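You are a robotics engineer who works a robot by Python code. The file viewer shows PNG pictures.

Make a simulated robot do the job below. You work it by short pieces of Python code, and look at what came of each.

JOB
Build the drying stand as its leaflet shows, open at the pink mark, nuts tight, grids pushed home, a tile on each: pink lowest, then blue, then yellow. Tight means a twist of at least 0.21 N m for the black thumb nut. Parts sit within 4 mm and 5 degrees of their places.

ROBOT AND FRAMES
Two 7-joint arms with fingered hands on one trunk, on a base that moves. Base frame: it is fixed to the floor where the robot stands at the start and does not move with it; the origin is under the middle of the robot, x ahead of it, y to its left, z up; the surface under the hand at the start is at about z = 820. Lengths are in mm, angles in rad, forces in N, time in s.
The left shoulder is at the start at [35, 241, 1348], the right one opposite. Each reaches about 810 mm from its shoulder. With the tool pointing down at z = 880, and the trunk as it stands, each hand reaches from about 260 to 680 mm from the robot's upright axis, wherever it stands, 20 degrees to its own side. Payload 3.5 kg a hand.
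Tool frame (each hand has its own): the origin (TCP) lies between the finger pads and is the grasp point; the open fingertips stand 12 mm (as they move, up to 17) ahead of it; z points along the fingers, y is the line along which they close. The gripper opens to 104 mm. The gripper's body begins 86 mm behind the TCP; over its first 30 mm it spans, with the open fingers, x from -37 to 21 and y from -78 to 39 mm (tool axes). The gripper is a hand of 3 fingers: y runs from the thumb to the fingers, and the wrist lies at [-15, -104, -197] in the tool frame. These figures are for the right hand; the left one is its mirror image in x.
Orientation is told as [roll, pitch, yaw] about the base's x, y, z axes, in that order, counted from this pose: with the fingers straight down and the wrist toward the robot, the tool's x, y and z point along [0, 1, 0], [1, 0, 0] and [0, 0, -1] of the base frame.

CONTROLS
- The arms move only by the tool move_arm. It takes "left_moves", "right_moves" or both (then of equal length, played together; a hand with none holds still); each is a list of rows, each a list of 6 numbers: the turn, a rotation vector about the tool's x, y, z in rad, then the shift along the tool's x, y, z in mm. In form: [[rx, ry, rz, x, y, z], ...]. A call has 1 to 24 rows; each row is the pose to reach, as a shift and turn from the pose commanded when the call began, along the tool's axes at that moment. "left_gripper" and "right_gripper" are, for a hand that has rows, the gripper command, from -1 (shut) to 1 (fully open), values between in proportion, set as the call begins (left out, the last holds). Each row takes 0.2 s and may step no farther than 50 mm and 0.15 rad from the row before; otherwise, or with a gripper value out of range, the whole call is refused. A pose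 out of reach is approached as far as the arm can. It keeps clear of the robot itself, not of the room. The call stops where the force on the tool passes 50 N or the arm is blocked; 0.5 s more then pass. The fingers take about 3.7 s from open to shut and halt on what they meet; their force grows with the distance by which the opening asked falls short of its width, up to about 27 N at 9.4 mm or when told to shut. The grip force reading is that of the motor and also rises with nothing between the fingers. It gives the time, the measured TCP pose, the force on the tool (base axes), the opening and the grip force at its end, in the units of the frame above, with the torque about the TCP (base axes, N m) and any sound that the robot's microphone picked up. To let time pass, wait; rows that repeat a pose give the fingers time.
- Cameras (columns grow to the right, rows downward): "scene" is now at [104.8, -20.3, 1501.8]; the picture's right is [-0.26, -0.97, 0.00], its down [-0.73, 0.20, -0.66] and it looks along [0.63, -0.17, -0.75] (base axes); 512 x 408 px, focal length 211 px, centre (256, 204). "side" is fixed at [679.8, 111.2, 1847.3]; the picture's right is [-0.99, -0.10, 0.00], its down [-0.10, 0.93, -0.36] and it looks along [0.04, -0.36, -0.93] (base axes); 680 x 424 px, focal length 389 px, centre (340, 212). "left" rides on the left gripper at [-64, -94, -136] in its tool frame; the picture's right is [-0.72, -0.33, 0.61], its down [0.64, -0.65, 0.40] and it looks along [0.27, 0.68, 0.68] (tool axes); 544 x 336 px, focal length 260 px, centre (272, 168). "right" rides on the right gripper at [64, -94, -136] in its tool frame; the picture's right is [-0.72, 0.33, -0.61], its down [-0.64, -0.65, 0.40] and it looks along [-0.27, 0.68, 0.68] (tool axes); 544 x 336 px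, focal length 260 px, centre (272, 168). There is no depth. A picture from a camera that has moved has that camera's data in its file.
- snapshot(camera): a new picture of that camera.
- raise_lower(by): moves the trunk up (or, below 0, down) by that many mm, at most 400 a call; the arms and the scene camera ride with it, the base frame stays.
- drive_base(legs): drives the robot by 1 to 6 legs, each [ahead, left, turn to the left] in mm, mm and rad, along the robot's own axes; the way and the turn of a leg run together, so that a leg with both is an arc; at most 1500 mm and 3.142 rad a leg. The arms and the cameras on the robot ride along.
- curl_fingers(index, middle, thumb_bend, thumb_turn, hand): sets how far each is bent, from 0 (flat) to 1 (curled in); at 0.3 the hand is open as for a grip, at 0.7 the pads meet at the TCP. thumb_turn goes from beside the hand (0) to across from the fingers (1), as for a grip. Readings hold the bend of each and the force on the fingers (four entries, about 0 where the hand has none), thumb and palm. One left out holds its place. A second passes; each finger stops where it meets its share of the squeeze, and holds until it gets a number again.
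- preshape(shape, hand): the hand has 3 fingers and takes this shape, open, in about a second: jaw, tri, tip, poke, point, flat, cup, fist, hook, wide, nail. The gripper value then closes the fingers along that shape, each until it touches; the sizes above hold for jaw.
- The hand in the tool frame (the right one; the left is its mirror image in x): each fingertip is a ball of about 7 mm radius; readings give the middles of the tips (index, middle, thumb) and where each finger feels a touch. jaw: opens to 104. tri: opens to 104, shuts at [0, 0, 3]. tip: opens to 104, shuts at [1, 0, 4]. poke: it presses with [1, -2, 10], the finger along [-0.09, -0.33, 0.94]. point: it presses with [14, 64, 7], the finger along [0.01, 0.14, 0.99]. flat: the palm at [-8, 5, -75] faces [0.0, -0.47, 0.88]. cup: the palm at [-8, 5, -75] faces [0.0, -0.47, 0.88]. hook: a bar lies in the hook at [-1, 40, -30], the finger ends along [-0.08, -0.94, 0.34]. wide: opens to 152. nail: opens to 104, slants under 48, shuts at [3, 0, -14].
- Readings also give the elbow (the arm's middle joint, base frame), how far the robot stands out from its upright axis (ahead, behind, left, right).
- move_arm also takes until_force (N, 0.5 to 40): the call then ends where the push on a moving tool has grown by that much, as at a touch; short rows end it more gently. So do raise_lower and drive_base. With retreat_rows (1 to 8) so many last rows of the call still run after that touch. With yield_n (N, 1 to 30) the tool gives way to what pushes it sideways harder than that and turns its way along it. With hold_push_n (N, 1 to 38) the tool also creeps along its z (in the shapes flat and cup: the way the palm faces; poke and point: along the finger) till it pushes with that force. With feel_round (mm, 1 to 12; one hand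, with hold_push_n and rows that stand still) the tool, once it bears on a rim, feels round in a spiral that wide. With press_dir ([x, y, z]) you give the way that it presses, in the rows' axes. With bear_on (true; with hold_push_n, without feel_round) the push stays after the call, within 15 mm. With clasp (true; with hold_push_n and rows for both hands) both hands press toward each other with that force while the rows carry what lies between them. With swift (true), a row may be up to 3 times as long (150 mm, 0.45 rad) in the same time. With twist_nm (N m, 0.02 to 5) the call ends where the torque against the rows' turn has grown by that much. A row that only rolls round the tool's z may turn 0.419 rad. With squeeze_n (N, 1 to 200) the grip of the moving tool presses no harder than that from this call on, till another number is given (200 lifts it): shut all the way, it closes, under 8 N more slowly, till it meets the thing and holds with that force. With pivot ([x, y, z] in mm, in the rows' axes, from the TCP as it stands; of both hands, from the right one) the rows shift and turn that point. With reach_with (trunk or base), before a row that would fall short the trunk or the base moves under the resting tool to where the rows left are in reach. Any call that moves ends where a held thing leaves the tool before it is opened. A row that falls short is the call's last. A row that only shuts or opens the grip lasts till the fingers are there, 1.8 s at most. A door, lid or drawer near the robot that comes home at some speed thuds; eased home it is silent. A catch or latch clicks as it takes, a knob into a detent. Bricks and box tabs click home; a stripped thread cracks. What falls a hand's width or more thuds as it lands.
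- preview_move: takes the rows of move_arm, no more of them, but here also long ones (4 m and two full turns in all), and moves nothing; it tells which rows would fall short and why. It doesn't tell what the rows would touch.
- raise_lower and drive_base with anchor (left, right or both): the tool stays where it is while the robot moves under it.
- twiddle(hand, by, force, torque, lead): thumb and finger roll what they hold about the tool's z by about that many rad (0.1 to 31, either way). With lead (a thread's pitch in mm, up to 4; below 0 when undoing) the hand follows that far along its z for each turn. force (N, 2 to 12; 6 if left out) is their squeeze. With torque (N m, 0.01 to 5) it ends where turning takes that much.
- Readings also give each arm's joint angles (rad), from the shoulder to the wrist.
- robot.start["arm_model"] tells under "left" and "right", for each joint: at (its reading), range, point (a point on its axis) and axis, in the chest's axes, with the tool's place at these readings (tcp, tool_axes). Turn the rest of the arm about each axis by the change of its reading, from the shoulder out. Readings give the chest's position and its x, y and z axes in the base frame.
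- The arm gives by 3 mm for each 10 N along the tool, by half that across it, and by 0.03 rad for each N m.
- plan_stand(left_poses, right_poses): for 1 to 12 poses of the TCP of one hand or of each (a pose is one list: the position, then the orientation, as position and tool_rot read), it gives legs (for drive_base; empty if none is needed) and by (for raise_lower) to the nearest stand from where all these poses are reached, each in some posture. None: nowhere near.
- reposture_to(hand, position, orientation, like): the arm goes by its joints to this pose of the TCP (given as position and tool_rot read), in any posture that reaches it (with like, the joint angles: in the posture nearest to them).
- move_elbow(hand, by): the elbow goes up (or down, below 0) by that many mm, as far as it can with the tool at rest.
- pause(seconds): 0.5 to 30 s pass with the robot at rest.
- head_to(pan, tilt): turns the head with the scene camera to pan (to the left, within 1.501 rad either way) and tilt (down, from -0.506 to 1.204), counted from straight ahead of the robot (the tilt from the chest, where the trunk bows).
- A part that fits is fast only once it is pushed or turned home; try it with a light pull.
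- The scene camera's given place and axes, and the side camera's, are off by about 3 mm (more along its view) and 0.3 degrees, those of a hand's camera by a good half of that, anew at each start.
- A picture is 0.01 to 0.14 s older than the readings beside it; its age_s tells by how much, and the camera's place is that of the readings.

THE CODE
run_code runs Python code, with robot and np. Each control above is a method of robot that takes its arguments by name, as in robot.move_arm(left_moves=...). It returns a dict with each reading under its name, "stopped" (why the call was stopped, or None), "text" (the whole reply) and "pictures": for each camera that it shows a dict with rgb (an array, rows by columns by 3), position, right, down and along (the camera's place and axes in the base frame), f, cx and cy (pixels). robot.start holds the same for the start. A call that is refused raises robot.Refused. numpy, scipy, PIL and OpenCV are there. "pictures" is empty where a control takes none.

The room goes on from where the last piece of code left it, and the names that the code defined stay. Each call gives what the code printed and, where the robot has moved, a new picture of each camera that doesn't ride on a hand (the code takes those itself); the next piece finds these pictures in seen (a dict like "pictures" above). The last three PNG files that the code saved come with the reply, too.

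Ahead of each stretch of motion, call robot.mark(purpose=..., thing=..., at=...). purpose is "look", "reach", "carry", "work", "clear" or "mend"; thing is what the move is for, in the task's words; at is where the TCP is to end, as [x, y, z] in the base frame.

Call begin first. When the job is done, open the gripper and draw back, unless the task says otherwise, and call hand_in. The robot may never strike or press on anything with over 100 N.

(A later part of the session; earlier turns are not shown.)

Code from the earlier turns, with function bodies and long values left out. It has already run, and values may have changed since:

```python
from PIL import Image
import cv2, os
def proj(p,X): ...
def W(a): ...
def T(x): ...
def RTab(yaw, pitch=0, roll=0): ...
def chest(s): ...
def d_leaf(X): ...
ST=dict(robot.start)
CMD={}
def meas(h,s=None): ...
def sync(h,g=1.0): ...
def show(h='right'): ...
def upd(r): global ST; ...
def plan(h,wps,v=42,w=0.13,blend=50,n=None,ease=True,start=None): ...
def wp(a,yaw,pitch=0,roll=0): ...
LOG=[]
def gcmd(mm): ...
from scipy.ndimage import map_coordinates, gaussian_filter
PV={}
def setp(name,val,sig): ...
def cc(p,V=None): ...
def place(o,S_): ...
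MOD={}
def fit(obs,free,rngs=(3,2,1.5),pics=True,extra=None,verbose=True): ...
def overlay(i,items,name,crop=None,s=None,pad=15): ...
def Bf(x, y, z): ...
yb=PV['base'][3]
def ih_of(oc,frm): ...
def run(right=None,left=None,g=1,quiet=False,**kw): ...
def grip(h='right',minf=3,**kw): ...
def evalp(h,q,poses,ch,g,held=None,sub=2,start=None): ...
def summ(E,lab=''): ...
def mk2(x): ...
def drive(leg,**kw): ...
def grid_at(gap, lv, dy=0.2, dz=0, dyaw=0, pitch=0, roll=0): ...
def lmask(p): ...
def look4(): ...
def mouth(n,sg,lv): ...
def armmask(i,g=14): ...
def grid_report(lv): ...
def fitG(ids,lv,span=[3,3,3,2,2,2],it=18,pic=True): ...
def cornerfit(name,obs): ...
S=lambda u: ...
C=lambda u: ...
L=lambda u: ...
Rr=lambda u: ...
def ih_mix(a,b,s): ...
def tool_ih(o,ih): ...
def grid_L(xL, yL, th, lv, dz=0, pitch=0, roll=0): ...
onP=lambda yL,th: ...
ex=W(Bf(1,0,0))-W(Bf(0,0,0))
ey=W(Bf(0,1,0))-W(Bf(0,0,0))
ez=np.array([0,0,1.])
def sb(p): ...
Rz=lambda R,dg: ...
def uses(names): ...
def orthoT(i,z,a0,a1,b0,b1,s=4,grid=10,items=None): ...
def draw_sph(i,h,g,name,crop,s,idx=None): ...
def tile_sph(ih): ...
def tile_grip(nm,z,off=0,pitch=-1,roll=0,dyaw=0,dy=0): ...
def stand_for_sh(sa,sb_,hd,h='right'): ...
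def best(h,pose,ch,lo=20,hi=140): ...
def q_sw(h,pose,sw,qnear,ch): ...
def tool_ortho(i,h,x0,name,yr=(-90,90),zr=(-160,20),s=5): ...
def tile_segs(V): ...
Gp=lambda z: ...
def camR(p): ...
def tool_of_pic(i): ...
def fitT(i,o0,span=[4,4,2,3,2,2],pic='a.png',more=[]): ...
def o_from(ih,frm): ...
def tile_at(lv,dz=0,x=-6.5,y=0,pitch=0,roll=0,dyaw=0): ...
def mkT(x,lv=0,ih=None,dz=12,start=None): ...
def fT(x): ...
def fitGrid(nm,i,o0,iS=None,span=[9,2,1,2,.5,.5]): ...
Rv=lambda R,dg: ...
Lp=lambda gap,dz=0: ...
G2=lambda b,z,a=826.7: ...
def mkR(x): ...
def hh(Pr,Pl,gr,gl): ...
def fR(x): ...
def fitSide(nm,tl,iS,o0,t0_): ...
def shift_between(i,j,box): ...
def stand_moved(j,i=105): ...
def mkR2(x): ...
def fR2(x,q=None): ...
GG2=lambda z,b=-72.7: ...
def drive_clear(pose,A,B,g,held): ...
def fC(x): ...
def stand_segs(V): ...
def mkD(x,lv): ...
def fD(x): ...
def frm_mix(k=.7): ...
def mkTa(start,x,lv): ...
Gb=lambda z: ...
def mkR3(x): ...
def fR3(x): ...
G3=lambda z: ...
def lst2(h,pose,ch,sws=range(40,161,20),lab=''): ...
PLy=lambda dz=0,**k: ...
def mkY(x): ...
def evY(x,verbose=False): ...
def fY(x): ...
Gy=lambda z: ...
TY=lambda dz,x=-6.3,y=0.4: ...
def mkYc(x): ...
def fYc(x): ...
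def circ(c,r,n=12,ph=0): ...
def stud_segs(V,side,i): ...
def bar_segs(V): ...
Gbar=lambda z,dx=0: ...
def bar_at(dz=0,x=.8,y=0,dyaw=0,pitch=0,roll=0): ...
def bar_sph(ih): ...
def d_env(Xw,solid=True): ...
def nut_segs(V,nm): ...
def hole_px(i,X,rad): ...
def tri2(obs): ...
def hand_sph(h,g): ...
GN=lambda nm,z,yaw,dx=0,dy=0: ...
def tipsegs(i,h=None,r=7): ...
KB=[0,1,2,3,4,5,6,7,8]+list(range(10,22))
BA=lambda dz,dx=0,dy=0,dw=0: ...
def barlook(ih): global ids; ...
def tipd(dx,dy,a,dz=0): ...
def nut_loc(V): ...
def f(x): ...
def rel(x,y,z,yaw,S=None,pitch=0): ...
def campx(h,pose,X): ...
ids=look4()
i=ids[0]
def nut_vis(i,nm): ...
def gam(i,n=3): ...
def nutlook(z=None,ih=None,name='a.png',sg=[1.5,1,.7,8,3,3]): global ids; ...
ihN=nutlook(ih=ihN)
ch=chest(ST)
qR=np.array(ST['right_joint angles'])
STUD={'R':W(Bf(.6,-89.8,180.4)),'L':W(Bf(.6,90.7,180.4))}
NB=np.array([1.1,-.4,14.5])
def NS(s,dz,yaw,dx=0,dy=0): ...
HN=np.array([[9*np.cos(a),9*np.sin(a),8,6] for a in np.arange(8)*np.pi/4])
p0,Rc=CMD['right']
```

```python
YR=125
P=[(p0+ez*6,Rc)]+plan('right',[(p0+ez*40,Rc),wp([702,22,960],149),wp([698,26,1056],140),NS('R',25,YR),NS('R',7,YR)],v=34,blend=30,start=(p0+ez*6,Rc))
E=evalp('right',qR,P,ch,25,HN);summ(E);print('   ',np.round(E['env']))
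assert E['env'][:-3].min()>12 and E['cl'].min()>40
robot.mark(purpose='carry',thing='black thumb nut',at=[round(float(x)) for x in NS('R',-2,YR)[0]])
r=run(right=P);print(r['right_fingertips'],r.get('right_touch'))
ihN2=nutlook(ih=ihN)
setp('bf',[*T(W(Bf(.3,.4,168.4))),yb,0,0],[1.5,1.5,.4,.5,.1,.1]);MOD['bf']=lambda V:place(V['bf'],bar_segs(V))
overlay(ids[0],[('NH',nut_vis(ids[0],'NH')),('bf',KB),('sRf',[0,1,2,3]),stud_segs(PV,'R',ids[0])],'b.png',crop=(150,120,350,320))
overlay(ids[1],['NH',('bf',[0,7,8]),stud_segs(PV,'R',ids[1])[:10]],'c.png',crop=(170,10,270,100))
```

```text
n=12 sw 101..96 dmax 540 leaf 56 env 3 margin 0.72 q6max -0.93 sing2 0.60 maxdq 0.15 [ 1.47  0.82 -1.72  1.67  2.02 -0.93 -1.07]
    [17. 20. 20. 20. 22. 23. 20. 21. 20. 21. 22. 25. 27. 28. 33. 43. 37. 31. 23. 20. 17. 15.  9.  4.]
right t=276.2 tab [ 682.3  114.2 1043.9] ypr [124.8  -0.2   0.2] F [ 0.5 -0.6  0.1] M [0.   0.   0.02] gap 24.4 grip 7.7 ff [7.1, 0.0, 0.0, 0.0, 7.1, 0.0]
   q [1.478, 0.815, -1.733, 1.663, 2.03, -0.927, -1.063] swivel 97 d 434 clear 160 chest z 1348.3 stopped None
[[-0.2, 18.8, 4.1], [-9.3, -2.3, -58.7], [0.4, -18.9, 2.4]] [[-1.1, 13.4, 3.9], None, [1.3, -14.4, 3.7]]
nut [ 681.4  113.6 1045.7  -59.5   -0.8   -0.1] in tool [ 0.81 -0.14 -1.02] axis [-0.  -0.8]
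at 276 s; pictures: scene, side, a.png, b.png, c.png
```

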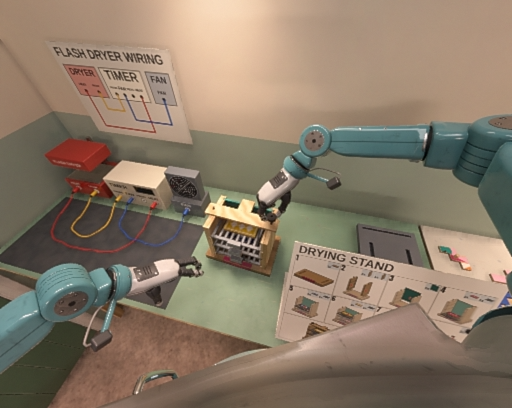

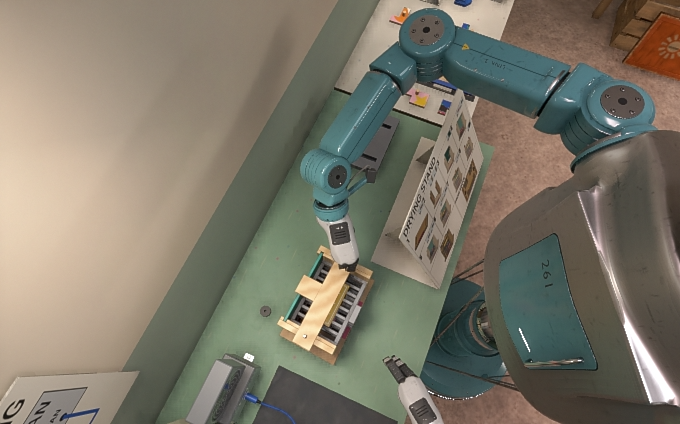

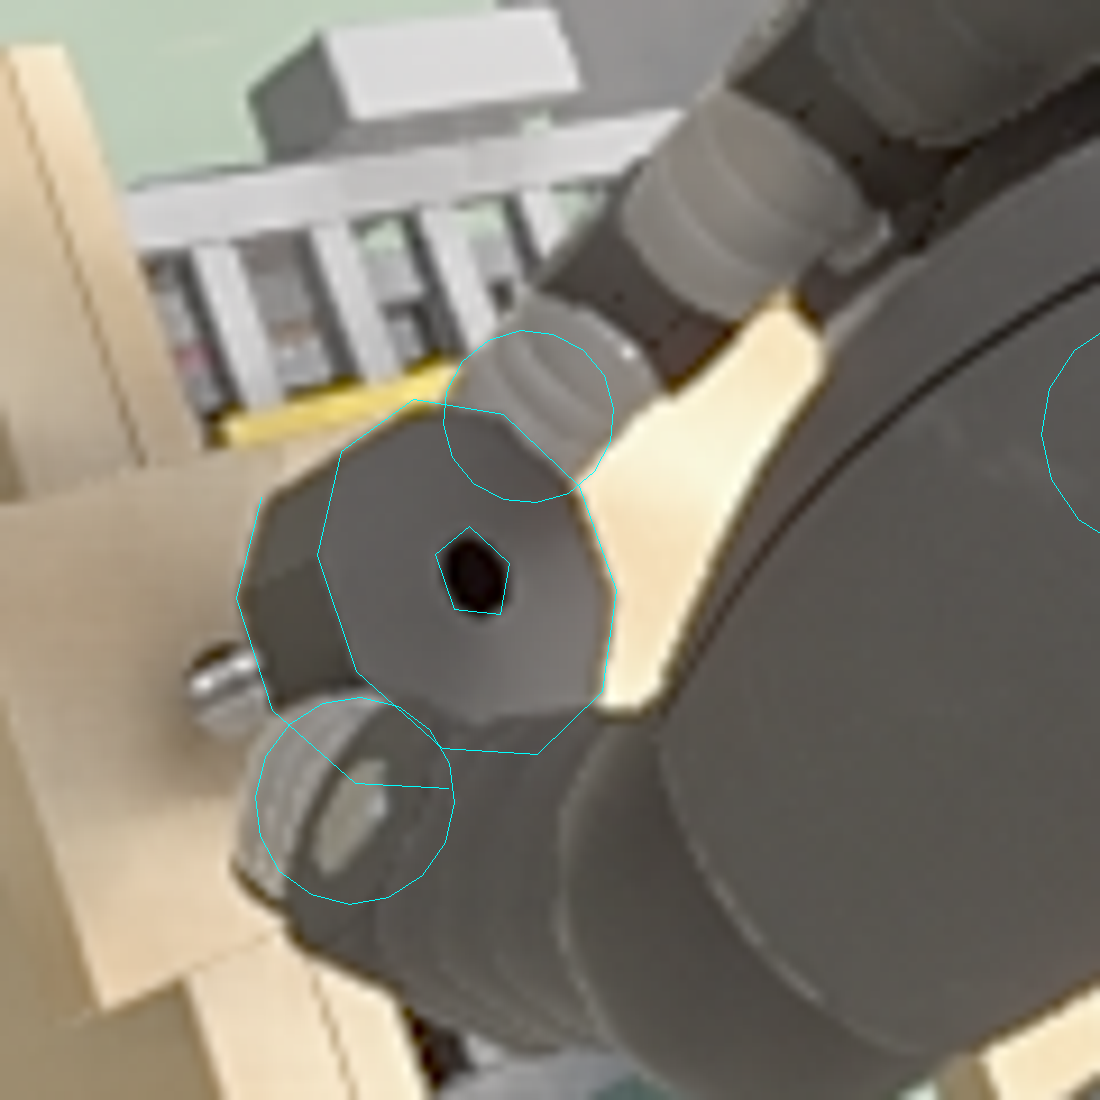

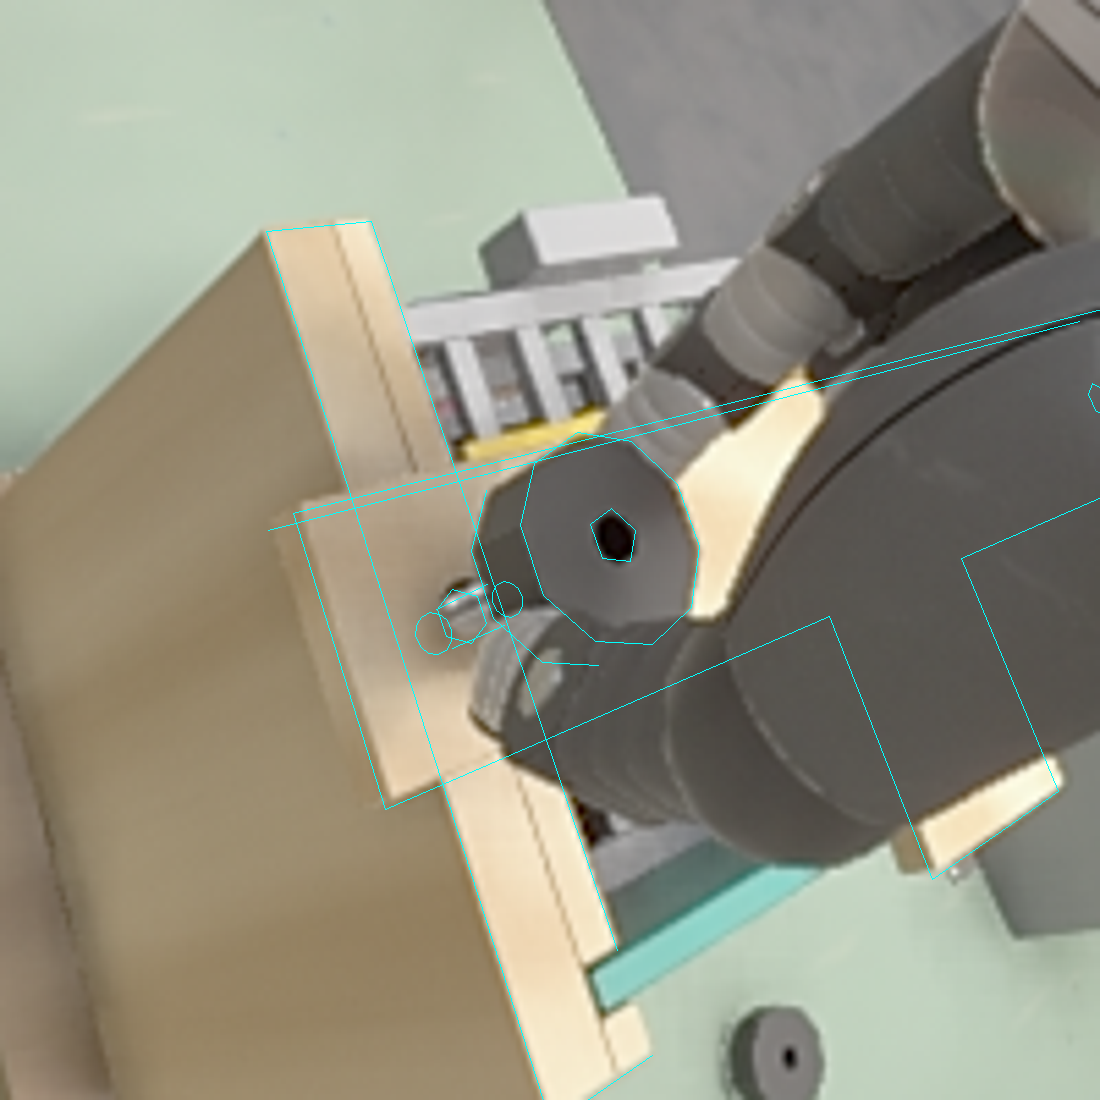

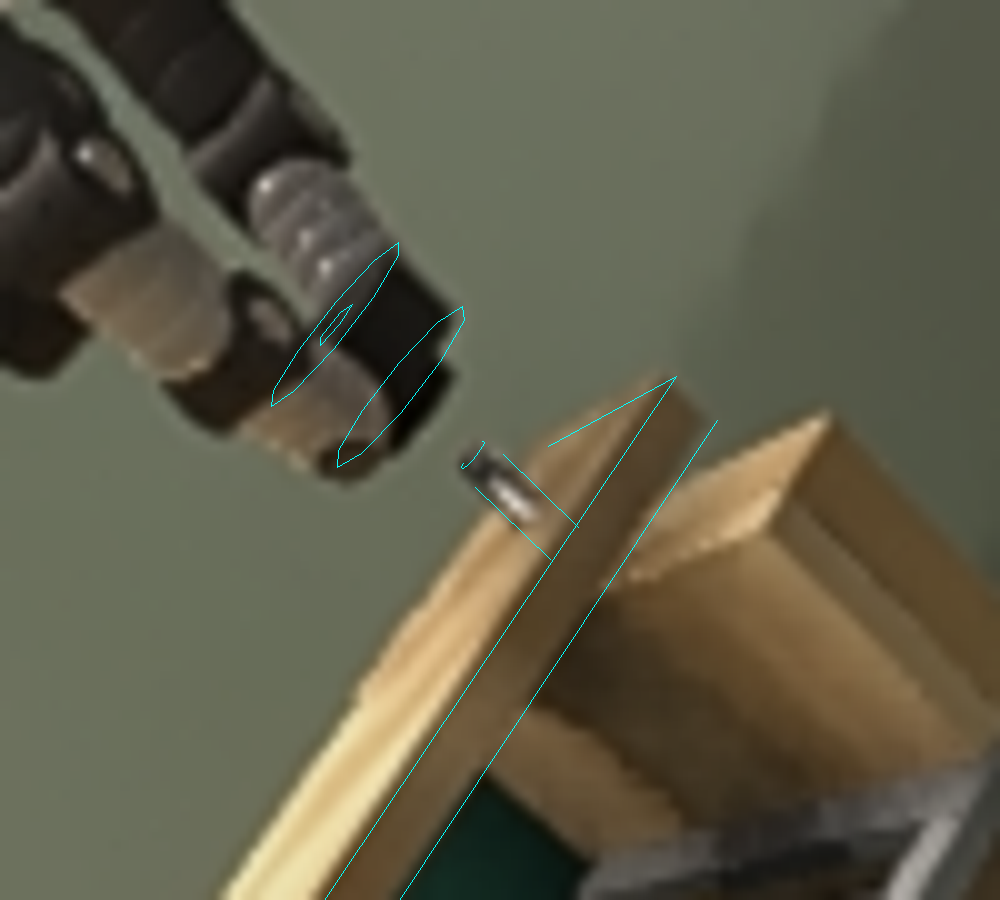

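```python
i,j=ids[0],ids[1]
setp('so',[0,0,0],[2,2,.7]);MOD['sRo']=lambda V:MOD['sRf'](PV)+W(V['so']);MOD['sLo']=lambda V:MOD['sLf'](PV)+W(V['so'])
m=np.zeros((336,544),np.uint8);q=cc(LOG[i])
cv2.fillPoly(m,[proj(q,place(PV['bf'],[[-25,-120,0],[-25,0,0],[27,0,0],[27,-120,0]])).astype(np.int32)],1);LOG[i]['mask']=m
fit([(i,'sRo',[0,1,2,3,4])],['so'],rngs=(2,1.5,1),pics=False);LOG[i]['mask']=None
stud=W(PV['sRf'][:3]+PV['so'])+20*ez;nb=place(PV['NH'],[[0,0,-15.5]])[0]
print('stud - nut bottom (tab)',T(stud-nb))
ql=cc(LOG[j]);u0=proj(ql,stud);u1=proj(ql,nb);vz=proj(ql,stud-ez)-u0;print('model',(u0-u1)*10,'vertical px/mm',vz)
gam(j)
Image.fromarray(LOG[j]['rgb']).crop((198,36,230,68)).resize((1024,1024),Image.BICUBIC).save('a.png')
overlay(i,[stud_segs(PV,'R',i)[:2]+W(PV['so']),np.array(circ(stud-12*ez,3))],'b.png',crop=(220,215,250,245),s=30)
```

```text
so [-0.61, -0.07, -0.08] +-[0.11, 0.21, 0.29]
rms [(346, 'sRo', 0.15)]
stud - nut bottom (tab) [ 0.838 -1.213 -8.678]
model [50.181 42.531] vertical px/mm [0.551 0.534]
at 276 s; pictures: a.png, b.png
```

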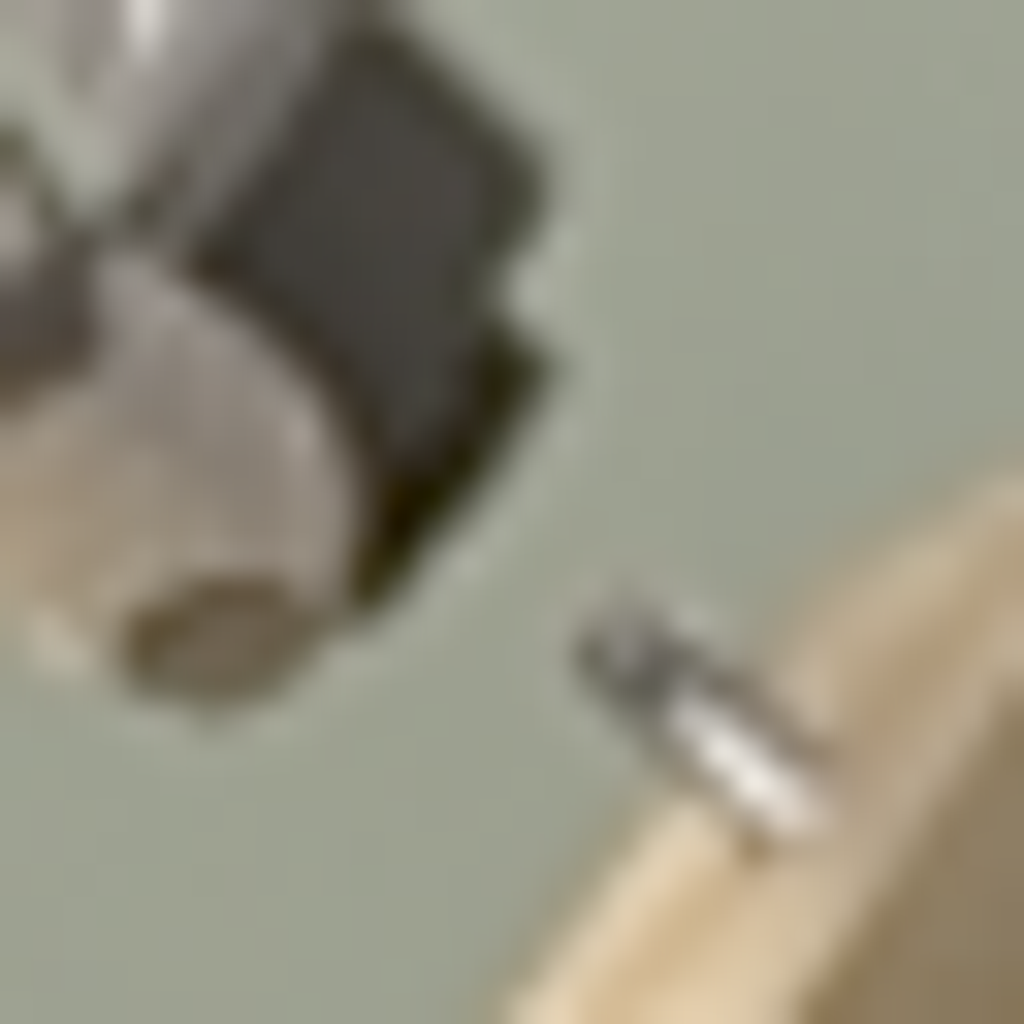

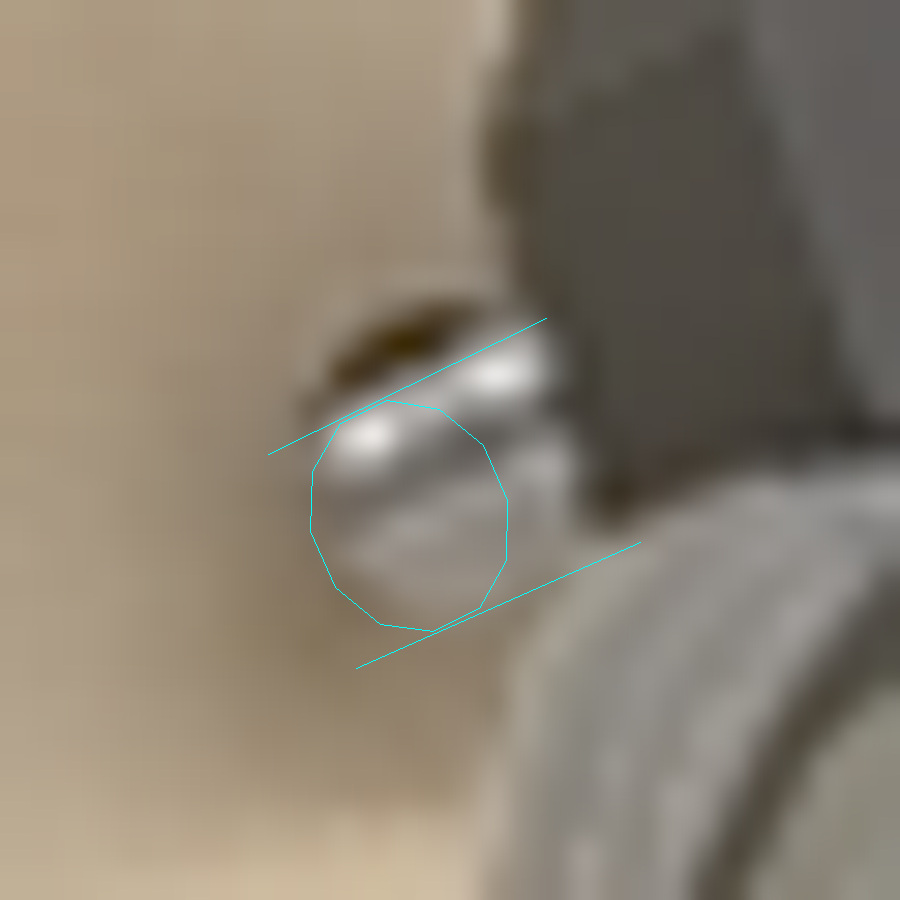

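```python
p0,Rc=CMD['right'];print('meas-cmd',T(meas('right')[0]-p0),'pic-cmd',T(tool_of_pic(i)[0]-p0))
d=W([.9,-1.0,0])
r=run(right=[(p0+d*min(1,z/3)-ez*z,Rc) for z in (2,4.5,6.5,8,9,10,11,12,13,14)],until_force=2.5,g=0)
print(r['text'])
def studlook(s,ih):
    ihn=nutlook(ih=ih,sg=[1,.7,.7,15,3,3]);i,j=ids[0],ids[1];sg=1 if s=='L' else -1
    setp('so',[0,0,0],[2,2,1]);m=np.zeros((336,544),np.uint8);q=cc(LOG[i])
    cv2.fillPoly(m,[proj(q,place(PV['bf'],[[-25,120*sg,0],[-25,0,0],[27,0,0],[27,120*sg,0]])).astype(np.int32)],1);LOG[i]['mask']=m
    fit([(i,'s%so'%s,[0,1,2,3,4])],['so'],rngs=(3,2,1.5,1),pics=False,verbose=False);LOG[i]['mask']=None
    stud=W(PV['s%sf'%s][:3]+PV['so'])+20*ez;nb=place(PV['NH'],[[0,0,-15.7]])[0]
    print('so',PV['so'],'stud top - nut bottom (tab)',T(stud-nb));gam(j)
    u=proj(cc(LOG[j]),STUD[s]).astype(int);Image.fromarray(LOG[j]['rgb']).crop((u[0]-28,u[1]-26,u[0]+24,u[1]+22)).resize((1040,960),Image.BICUBIC).save('b.png')
    return ihn
ihN3=studlook('R',ihN2)
```

```text
meas-cmd [-0.81   0.679  0.577] pic-cmd [-1.093  0.661  1.311]
right t=278.8 tab [ 684.2  113.7 1029.4] ypr [124.8  -0.2   0.3] F [-2.2 -0.5  0. ] M [-0.01  0.02 -0.03] gap 23.5 grip 7.6 ff [7.9, 0.1, 0.1, 0.0, 6.5, 0.1]
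   q [1.443, 0.806, -1.731, 1.635, 2.025, -0.916, -1.093] swivel 97 d 439 clear 151 chest z 1348.3 stopped None
time: 278.8
left_position: [535.6, 147.2, 974.0]
left_tool_rot: [-0.003, -0.174, -0.979]
left_contact_force: [0.6, 0.0, 0.1]
left_torque: [0.01, 0.01, 0.02]
left_finger_gap: 99.7
left_grasp_force: 0.1
left_shape: jaw
left_bend: [0.32, 0.32, 0.32, 0.98]
left_finger forces: [0.1, 0.0, 0.1, 0.1, 0.1, 0.0]
left_fingertips: [[-5.5, 55.7, 4.0], [10.0, 56.7, 4.2], [-0.7, -57.9, 2.2]]
left_joint angles: [0.356, 0.901, -0.841, 2.155, 1.038, -0.81, -0.307]
left_elbow: [252.3, 444.0, 1159.0]
right_position: [686.8, -94.7, 1030.1]
right_tool_rot: [0.004, -0.003, 1.876]
right_contact_force: [-2.2, 0.2, 0.0]
right_torque: [0.0, 0.02, -0.03]
right_finger_gap: 23.5
right_grasp_force: 7.6
right_shape: tip
right_bend: [0.61, 1.0, 0.61, 1.0]
right_finger forces: [7.9, 0.1, 0.1, 0.0, 6.5, 0.1]
right_fingertips: [[-0.2, 18.8, 4.1], [-9.3, -2.3, -58.7], [0.6, -18.9, 2.8]]
right_touch: [[-0.5, 13.8, 3.7], -, [1.3, -12.2, 2.2]]
right_joint angles: [1.443, 0.806, -1.731, 1.635, 2.025, -0.916, -1.093]
right_elbow: [580.6, -409.0, 1304.7]
right joints allow a turn about the tool's z of: [0.524, -2.443]
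trunk travel left (down, up): [-443.0, 311.0]
robot x, y, heading: [235.8, -30.2, 0.204]
stands out: [509.0, 240.0, 538.0, 508.0]
chest position: [250.9, -28.9, 1348.3]
chest axes: [[0.9789, 0.2003, -0.0414], [-0.2005, 0.9797, -0.0001], [0.0405, 0.0084, 0.9991]]
head pan, tilt: [-0.264, 0.853]
nut [ 682.7  111.5 1031.4  -62.5   -0.3    0.2] in tool [ 1.53 -0.27 -0.81] axis [-0.4 -0.5]
so [-0.186 -0.394  0.233] stud top - nut bottom (tab) [-0.054  0.423  6.073]
at 279 s; pictures: scene, side, a.png, b.png
```

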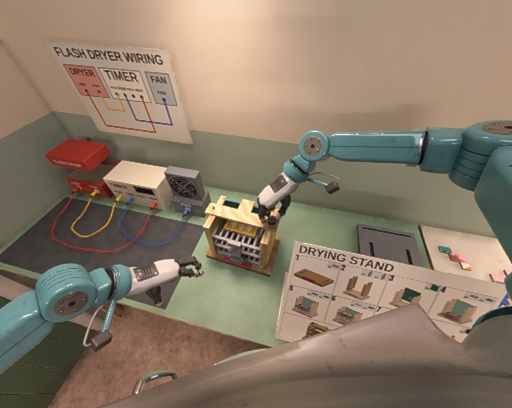

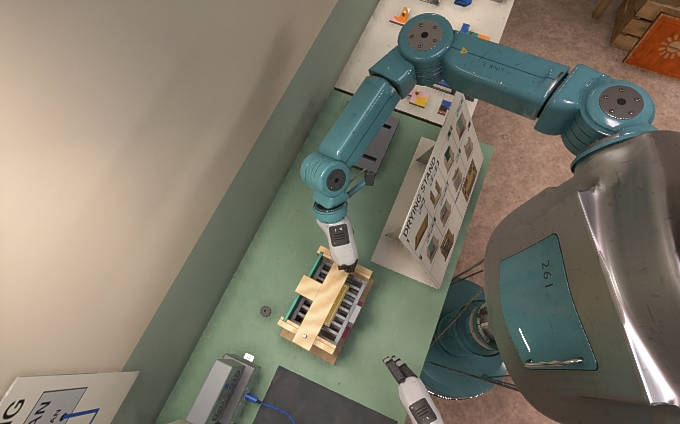

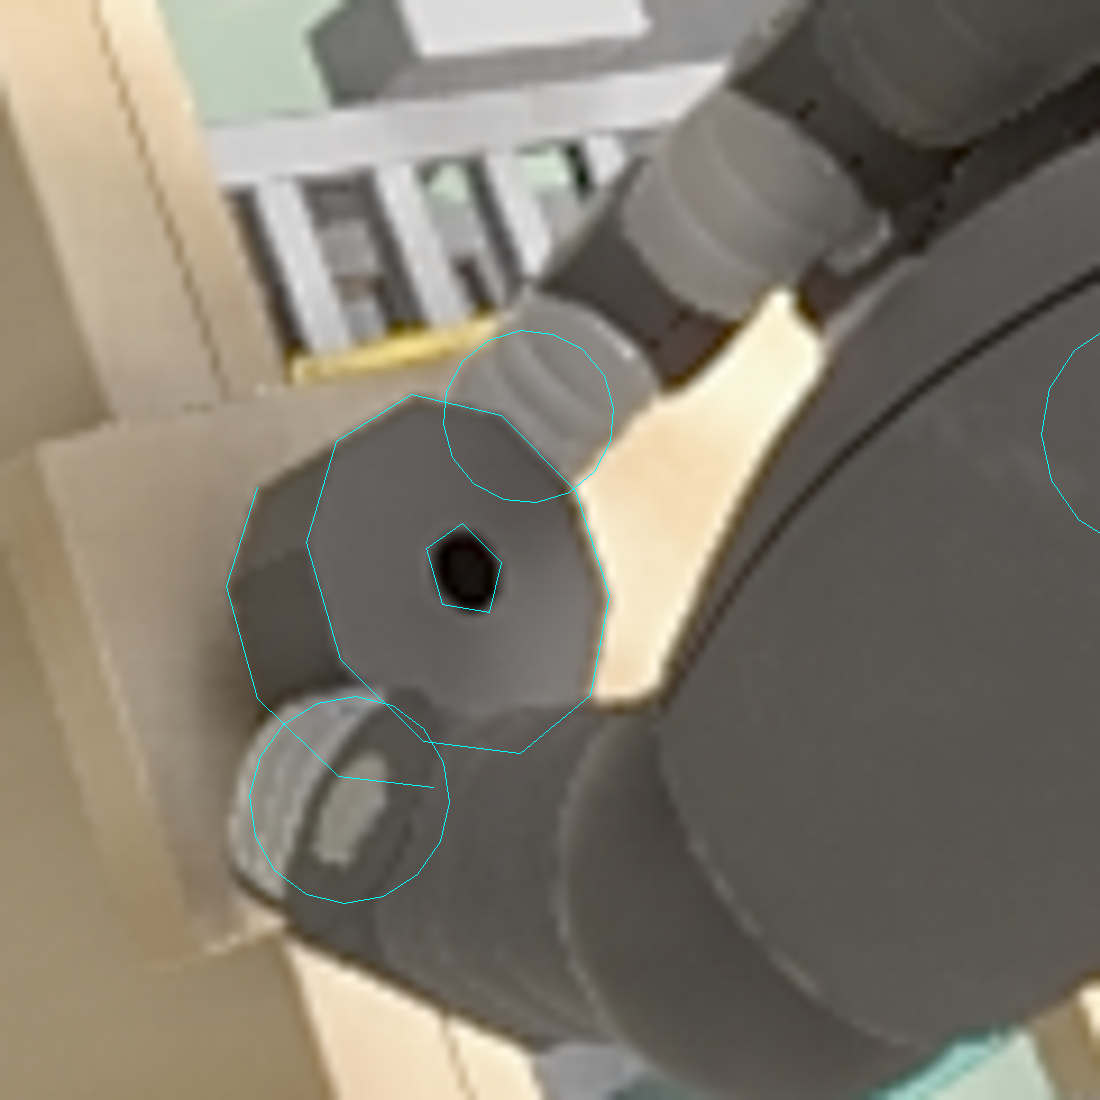

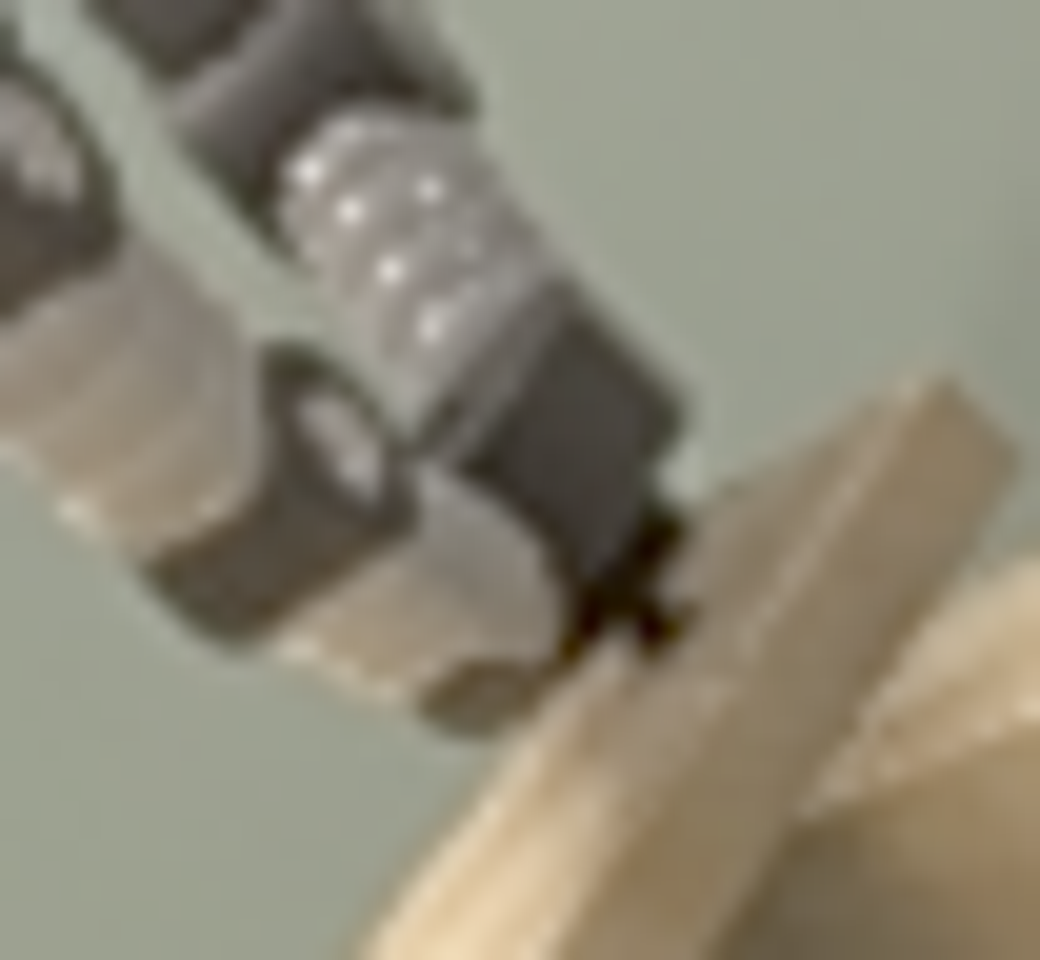

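```python
p0,Rc=CMD['right'];d=W([-.8,-.1,0])
r=run(right=[(p0+d*min(1,z/1)-ez*z,Rc) for z in (1,2,3,4,5,6,7)],until_force=2.5,g=0)
print(r.get('sound'),r.get('right_touch'))
ihN3=studlook('R',ihN3)
```

```text
extra {'stopped in row 4 (right hand)': "the force on the tool changed by as much as was asked; the commanded pose now lies on the row's line, as far along as the tool got"}
right t=280.1 tab [ 684.   112.5 1029.3] ypr [124.8  -0.1   0.1] F [-0.9  0.3  0.7] M [ 0.01  0.   -0.02] gap 23.7 grip 7.8 ff [7.7, 0.0, 0.0, 0.1, 6.9, 0.0]
   q [1.443, 0.812, -1.73, 1.642, 2.019, -0.913, -1.089] swivel 97 d 438 clear 151 chest z 1348.3 stopped stopped in row 4 (right hand): the force on the tool changed by as much as was asked; the commanded pose now lies on the row's line, as far along as the tool got
None [[-1.0, 13.2, 3.5], None, [1.6, -13.2, 2.6]]
nut [ 682.   112.1 1030.7  -61.9    0.1    0.4] in tool [ 1.11 -0.2  -1.04] axis [-0.6 -0. ]
so [-0.614  0.324 -0.792] stud top - nut bottom (tab) [0.169 0.459 5.782]
at 280 s; pictures: scene, side, a.png, b.png
```

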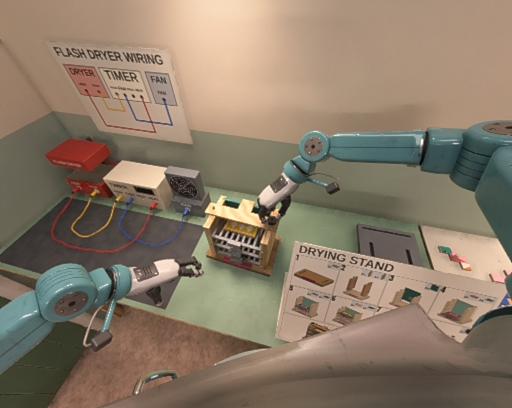

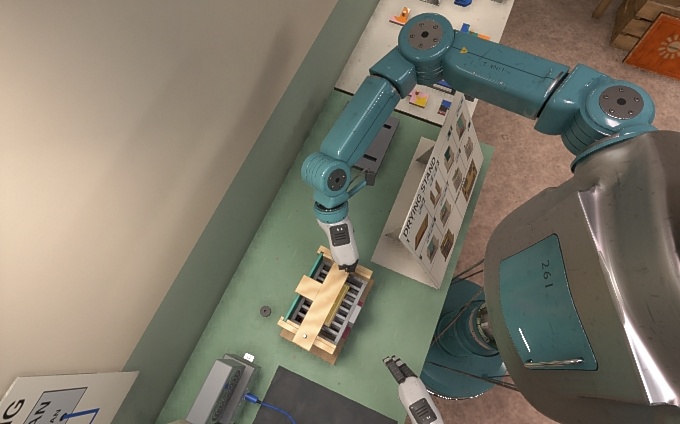

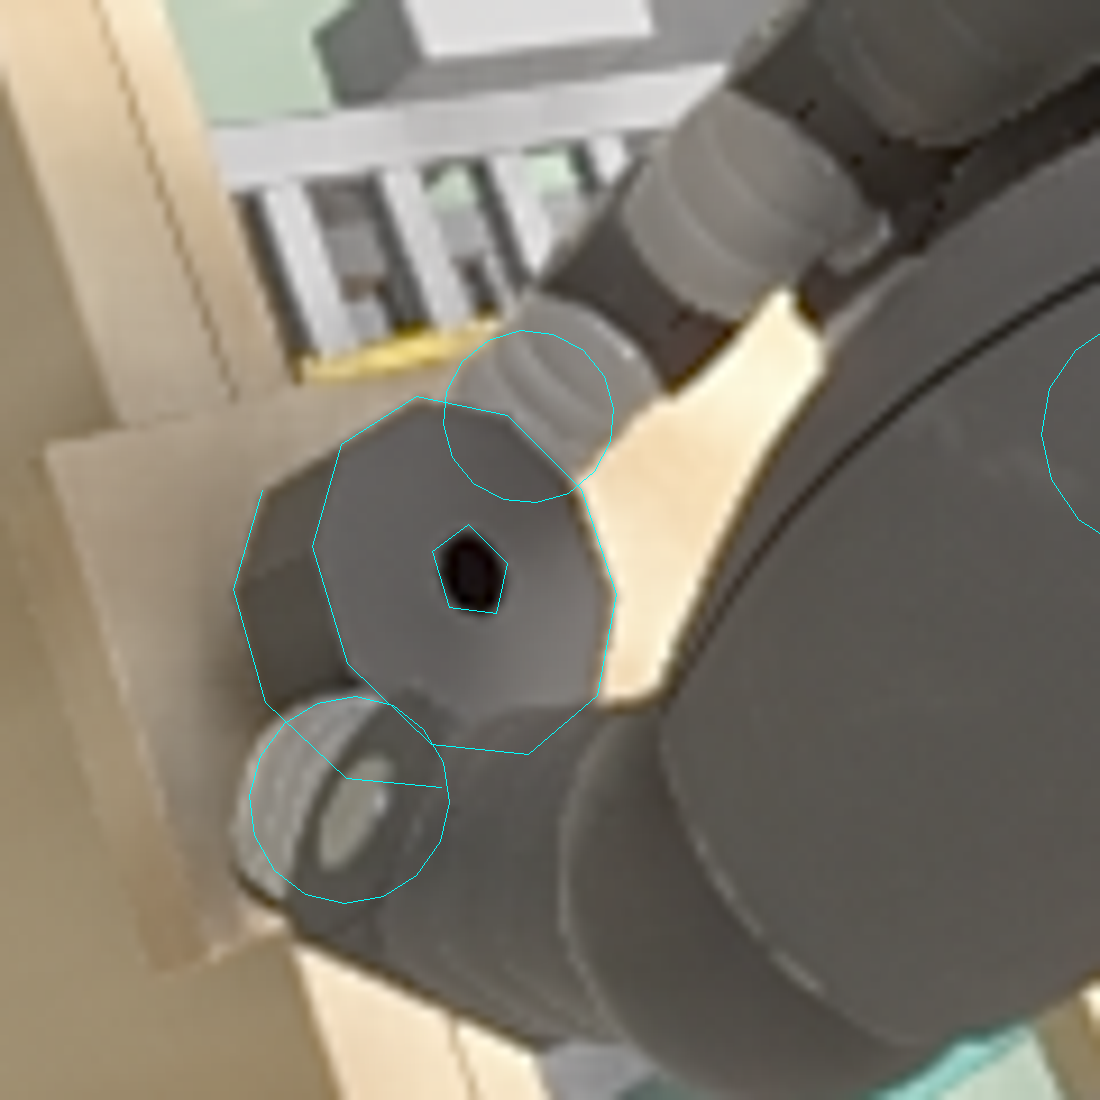

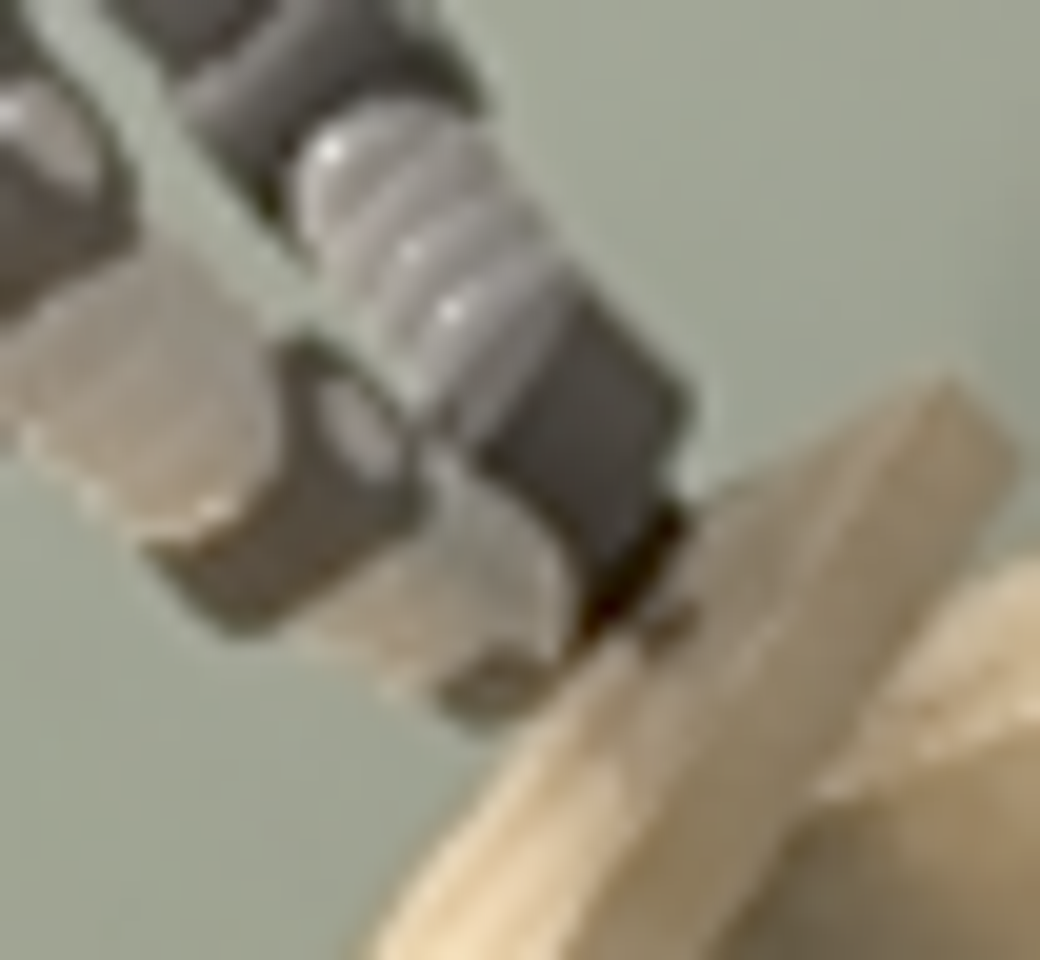

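```python
robot.mark(purpose='work',thing='black thumb nut',at=[round(float(x)) for x in NS('R',-12,YR)[0]])
j0=ids[1]
r=upd(robot.twiddle(hand='right',by=6.28,force=6,torque=0.28,lead=1.5));sync('right')
print('\n'.join(l for l in r['text'].split('\n') if not l.startswith('left')));show('right')
ihN3=studlook('R',ihN3)
```

```text
extra {'fingers rolled': 6.301, 'strokes': 10}
time: 300.6
right_position: [686.3, -96.6, 1029.1]
right_tool_rot: [0.004, -0.003, 1.876]
right_contact_force: [0.4, -0.3, 0.6]
right_torque: [-0.02, -0.06, -0.01]
right_finger_gap: 28.7
right_grasp_force: 0.1
right_shape: tip
right_bend: [0.58, 0.95, 0.61, 1.0]
right_finger forces: [0.1, 0.0, 0.0, 0.0, 0.0, 0.1]
right_fingertips: [[6.9, 22.0, 3.4], [-8.8, -1.3, -50.9], [-5.9, -21.2, 3.2]]
right_joint angles: [1.44, 0.81, -1.73, 1.639, 2.019, -0.913, -1.093]
right_elbow: [578.7, -409.7, 1306.7]
trunk travel left (down, up): [-443.0, 311.0]
robot x, y, heading: [235.8, -30.2, 0.204]
stands out: [508.0, 240.0, 537.0, 509.0]
chest position: [251.2, -28.9, 1348.3]
chest axes: [[0.9788, 0.2003, -0.0416], [-0.2005, 0.9797, 0.0], [0.0408, 0.0083, 0.9991]]
head pan, tilt: [-0.264, 0.853]
fingers rolled: 6.301
strokes: 10
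right t=300.6 tab [ 684.4  112.2 1028.4] ypr [124.8  -0.1   0.2] F [ 0.5 -0.2  0.6] M [-0.   -0.06 -0.01] gap 28.7 grip 0.1 ff [0.1, 0.0, 0.0, 0.0, 0.0, 0.1]
   q [1.44, 0.81, -1.73, 1.639, 2.019, -0.913, -1.093] swivel 97 d 438 clear 150 chest z 1348.3 stopped None
nut [ 682.3  111.  1029.1  -62.9    0.2   -0. ] in tool [ 1.39  0.04 -1.28] axis [-0.3  0.2]
so [-0.632 -0.623 -0.951] stud top - nut bottom (tab) [0.002 0.578 7.259]
at 301 s; pictures: scene, side, a.png, b.png
```

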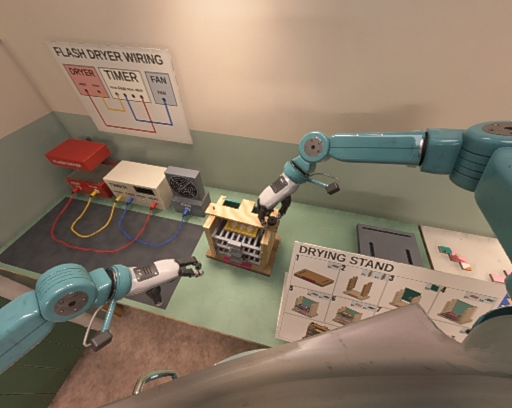

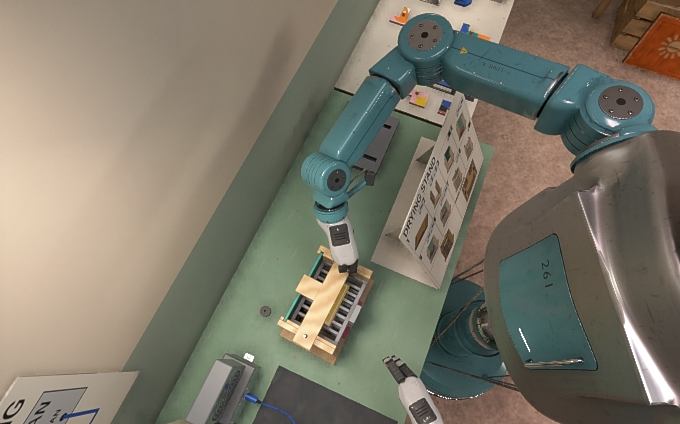

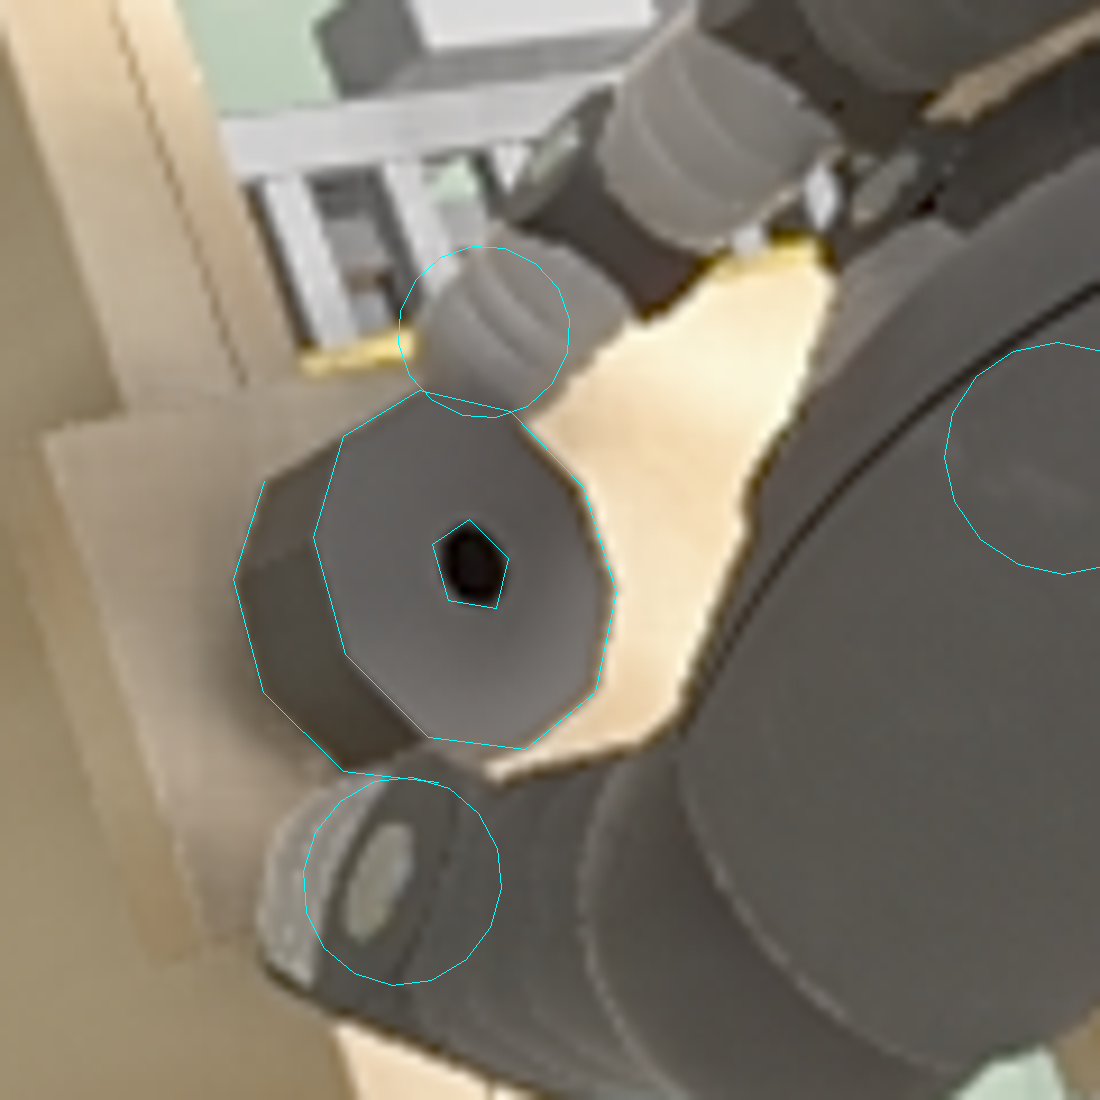

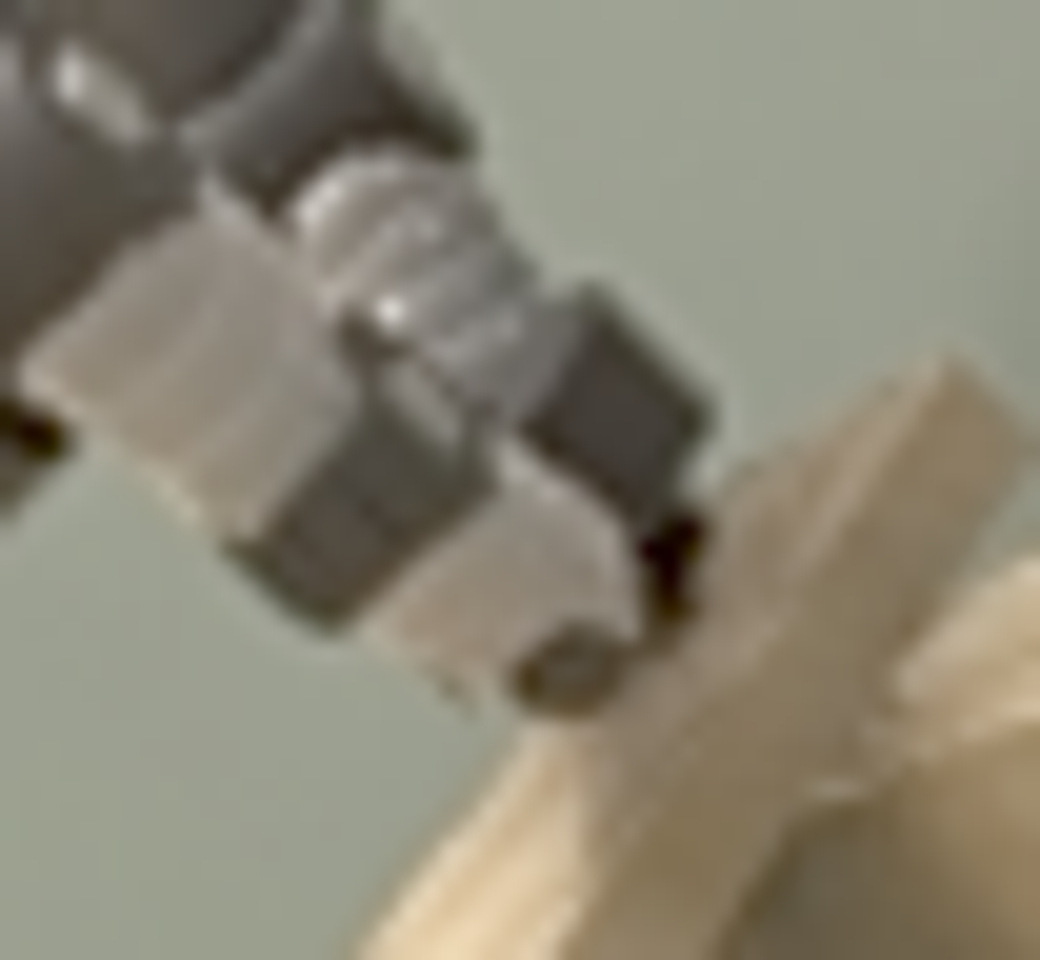

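```python
def tw(**kw):
    r=upd(robot.twiddle(hand='right',**kw));sync('right')
    print('\n'.join(l for l in r['text'].split('\n') if not l.startswith(('left','chest','trunk','robot','stands','head'))));show('right');return r
r=tw(by=25,force=6,torque=0.28,lead=1.5)
ihN3=studlook('R',ihN3)
```

```text
extra {'fingers rolled': 20.508, 'strokes': 30}
time: 361.8
right_position: [685.8, -95.9, 1023.0]
right_tool_rot: [0.001, -0.001, 1.878]
right_contact_force: [-0.2, -1.0, -0.3]
right_mean force: [0.32, -0.26, -0.11]
right_torque: [-0.01, 0.03, -0.02]
right_finger_gap: 32.3
right_grasp_force: 0.2
right_shape: tip
right_bend: [0.57, 0.95, 0.59, 1.0]
right_finger forces: [0.0, 0.1, 0.1, 0.0, 0.0, 0.1]
right_fingertips: [[-0.4, 23.3, 3.0], [-7.7, -2.7, -50.3], [-0.1, -21.1, 3.1]]
right_joint angles: [1.428, 0.808, -1.73, 1.634, 2.014, -0.906, -1.101]
right_elbow: [579.0, -409.0, 1301.6]
fingers rolled: 20.508
strokes: 30
right t=361.8 tab [ 684.   112.2 1022.7] ypr [124.9  -0.1   0.1] F [ 0.1 -1.  -0.3] M [-0.02  0.03 -0.02] gap 32.3 grip 0.2 ff [0.0, 0.1, 0.1, 0.0, 0.0, 0.1]
   q [1.428, 0.808, -1.73, 1.634, 2.014, -0.906, -1.101] swivel 97 d 439 clear 147 chest z 1348.3 stopped None
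nut [ 681.8  112.9 1025.4  -53.9   -0.9    0.7] in tool [ 0.81  1.65 -2.42] axis [-0.8 -1. ]
so [-1.339  0.352 -0.617] stud top - nut bottom (tab) [-0.496 -0.122 11.241]
at 362 s; pictures: scene, side, a.png, b.png
```

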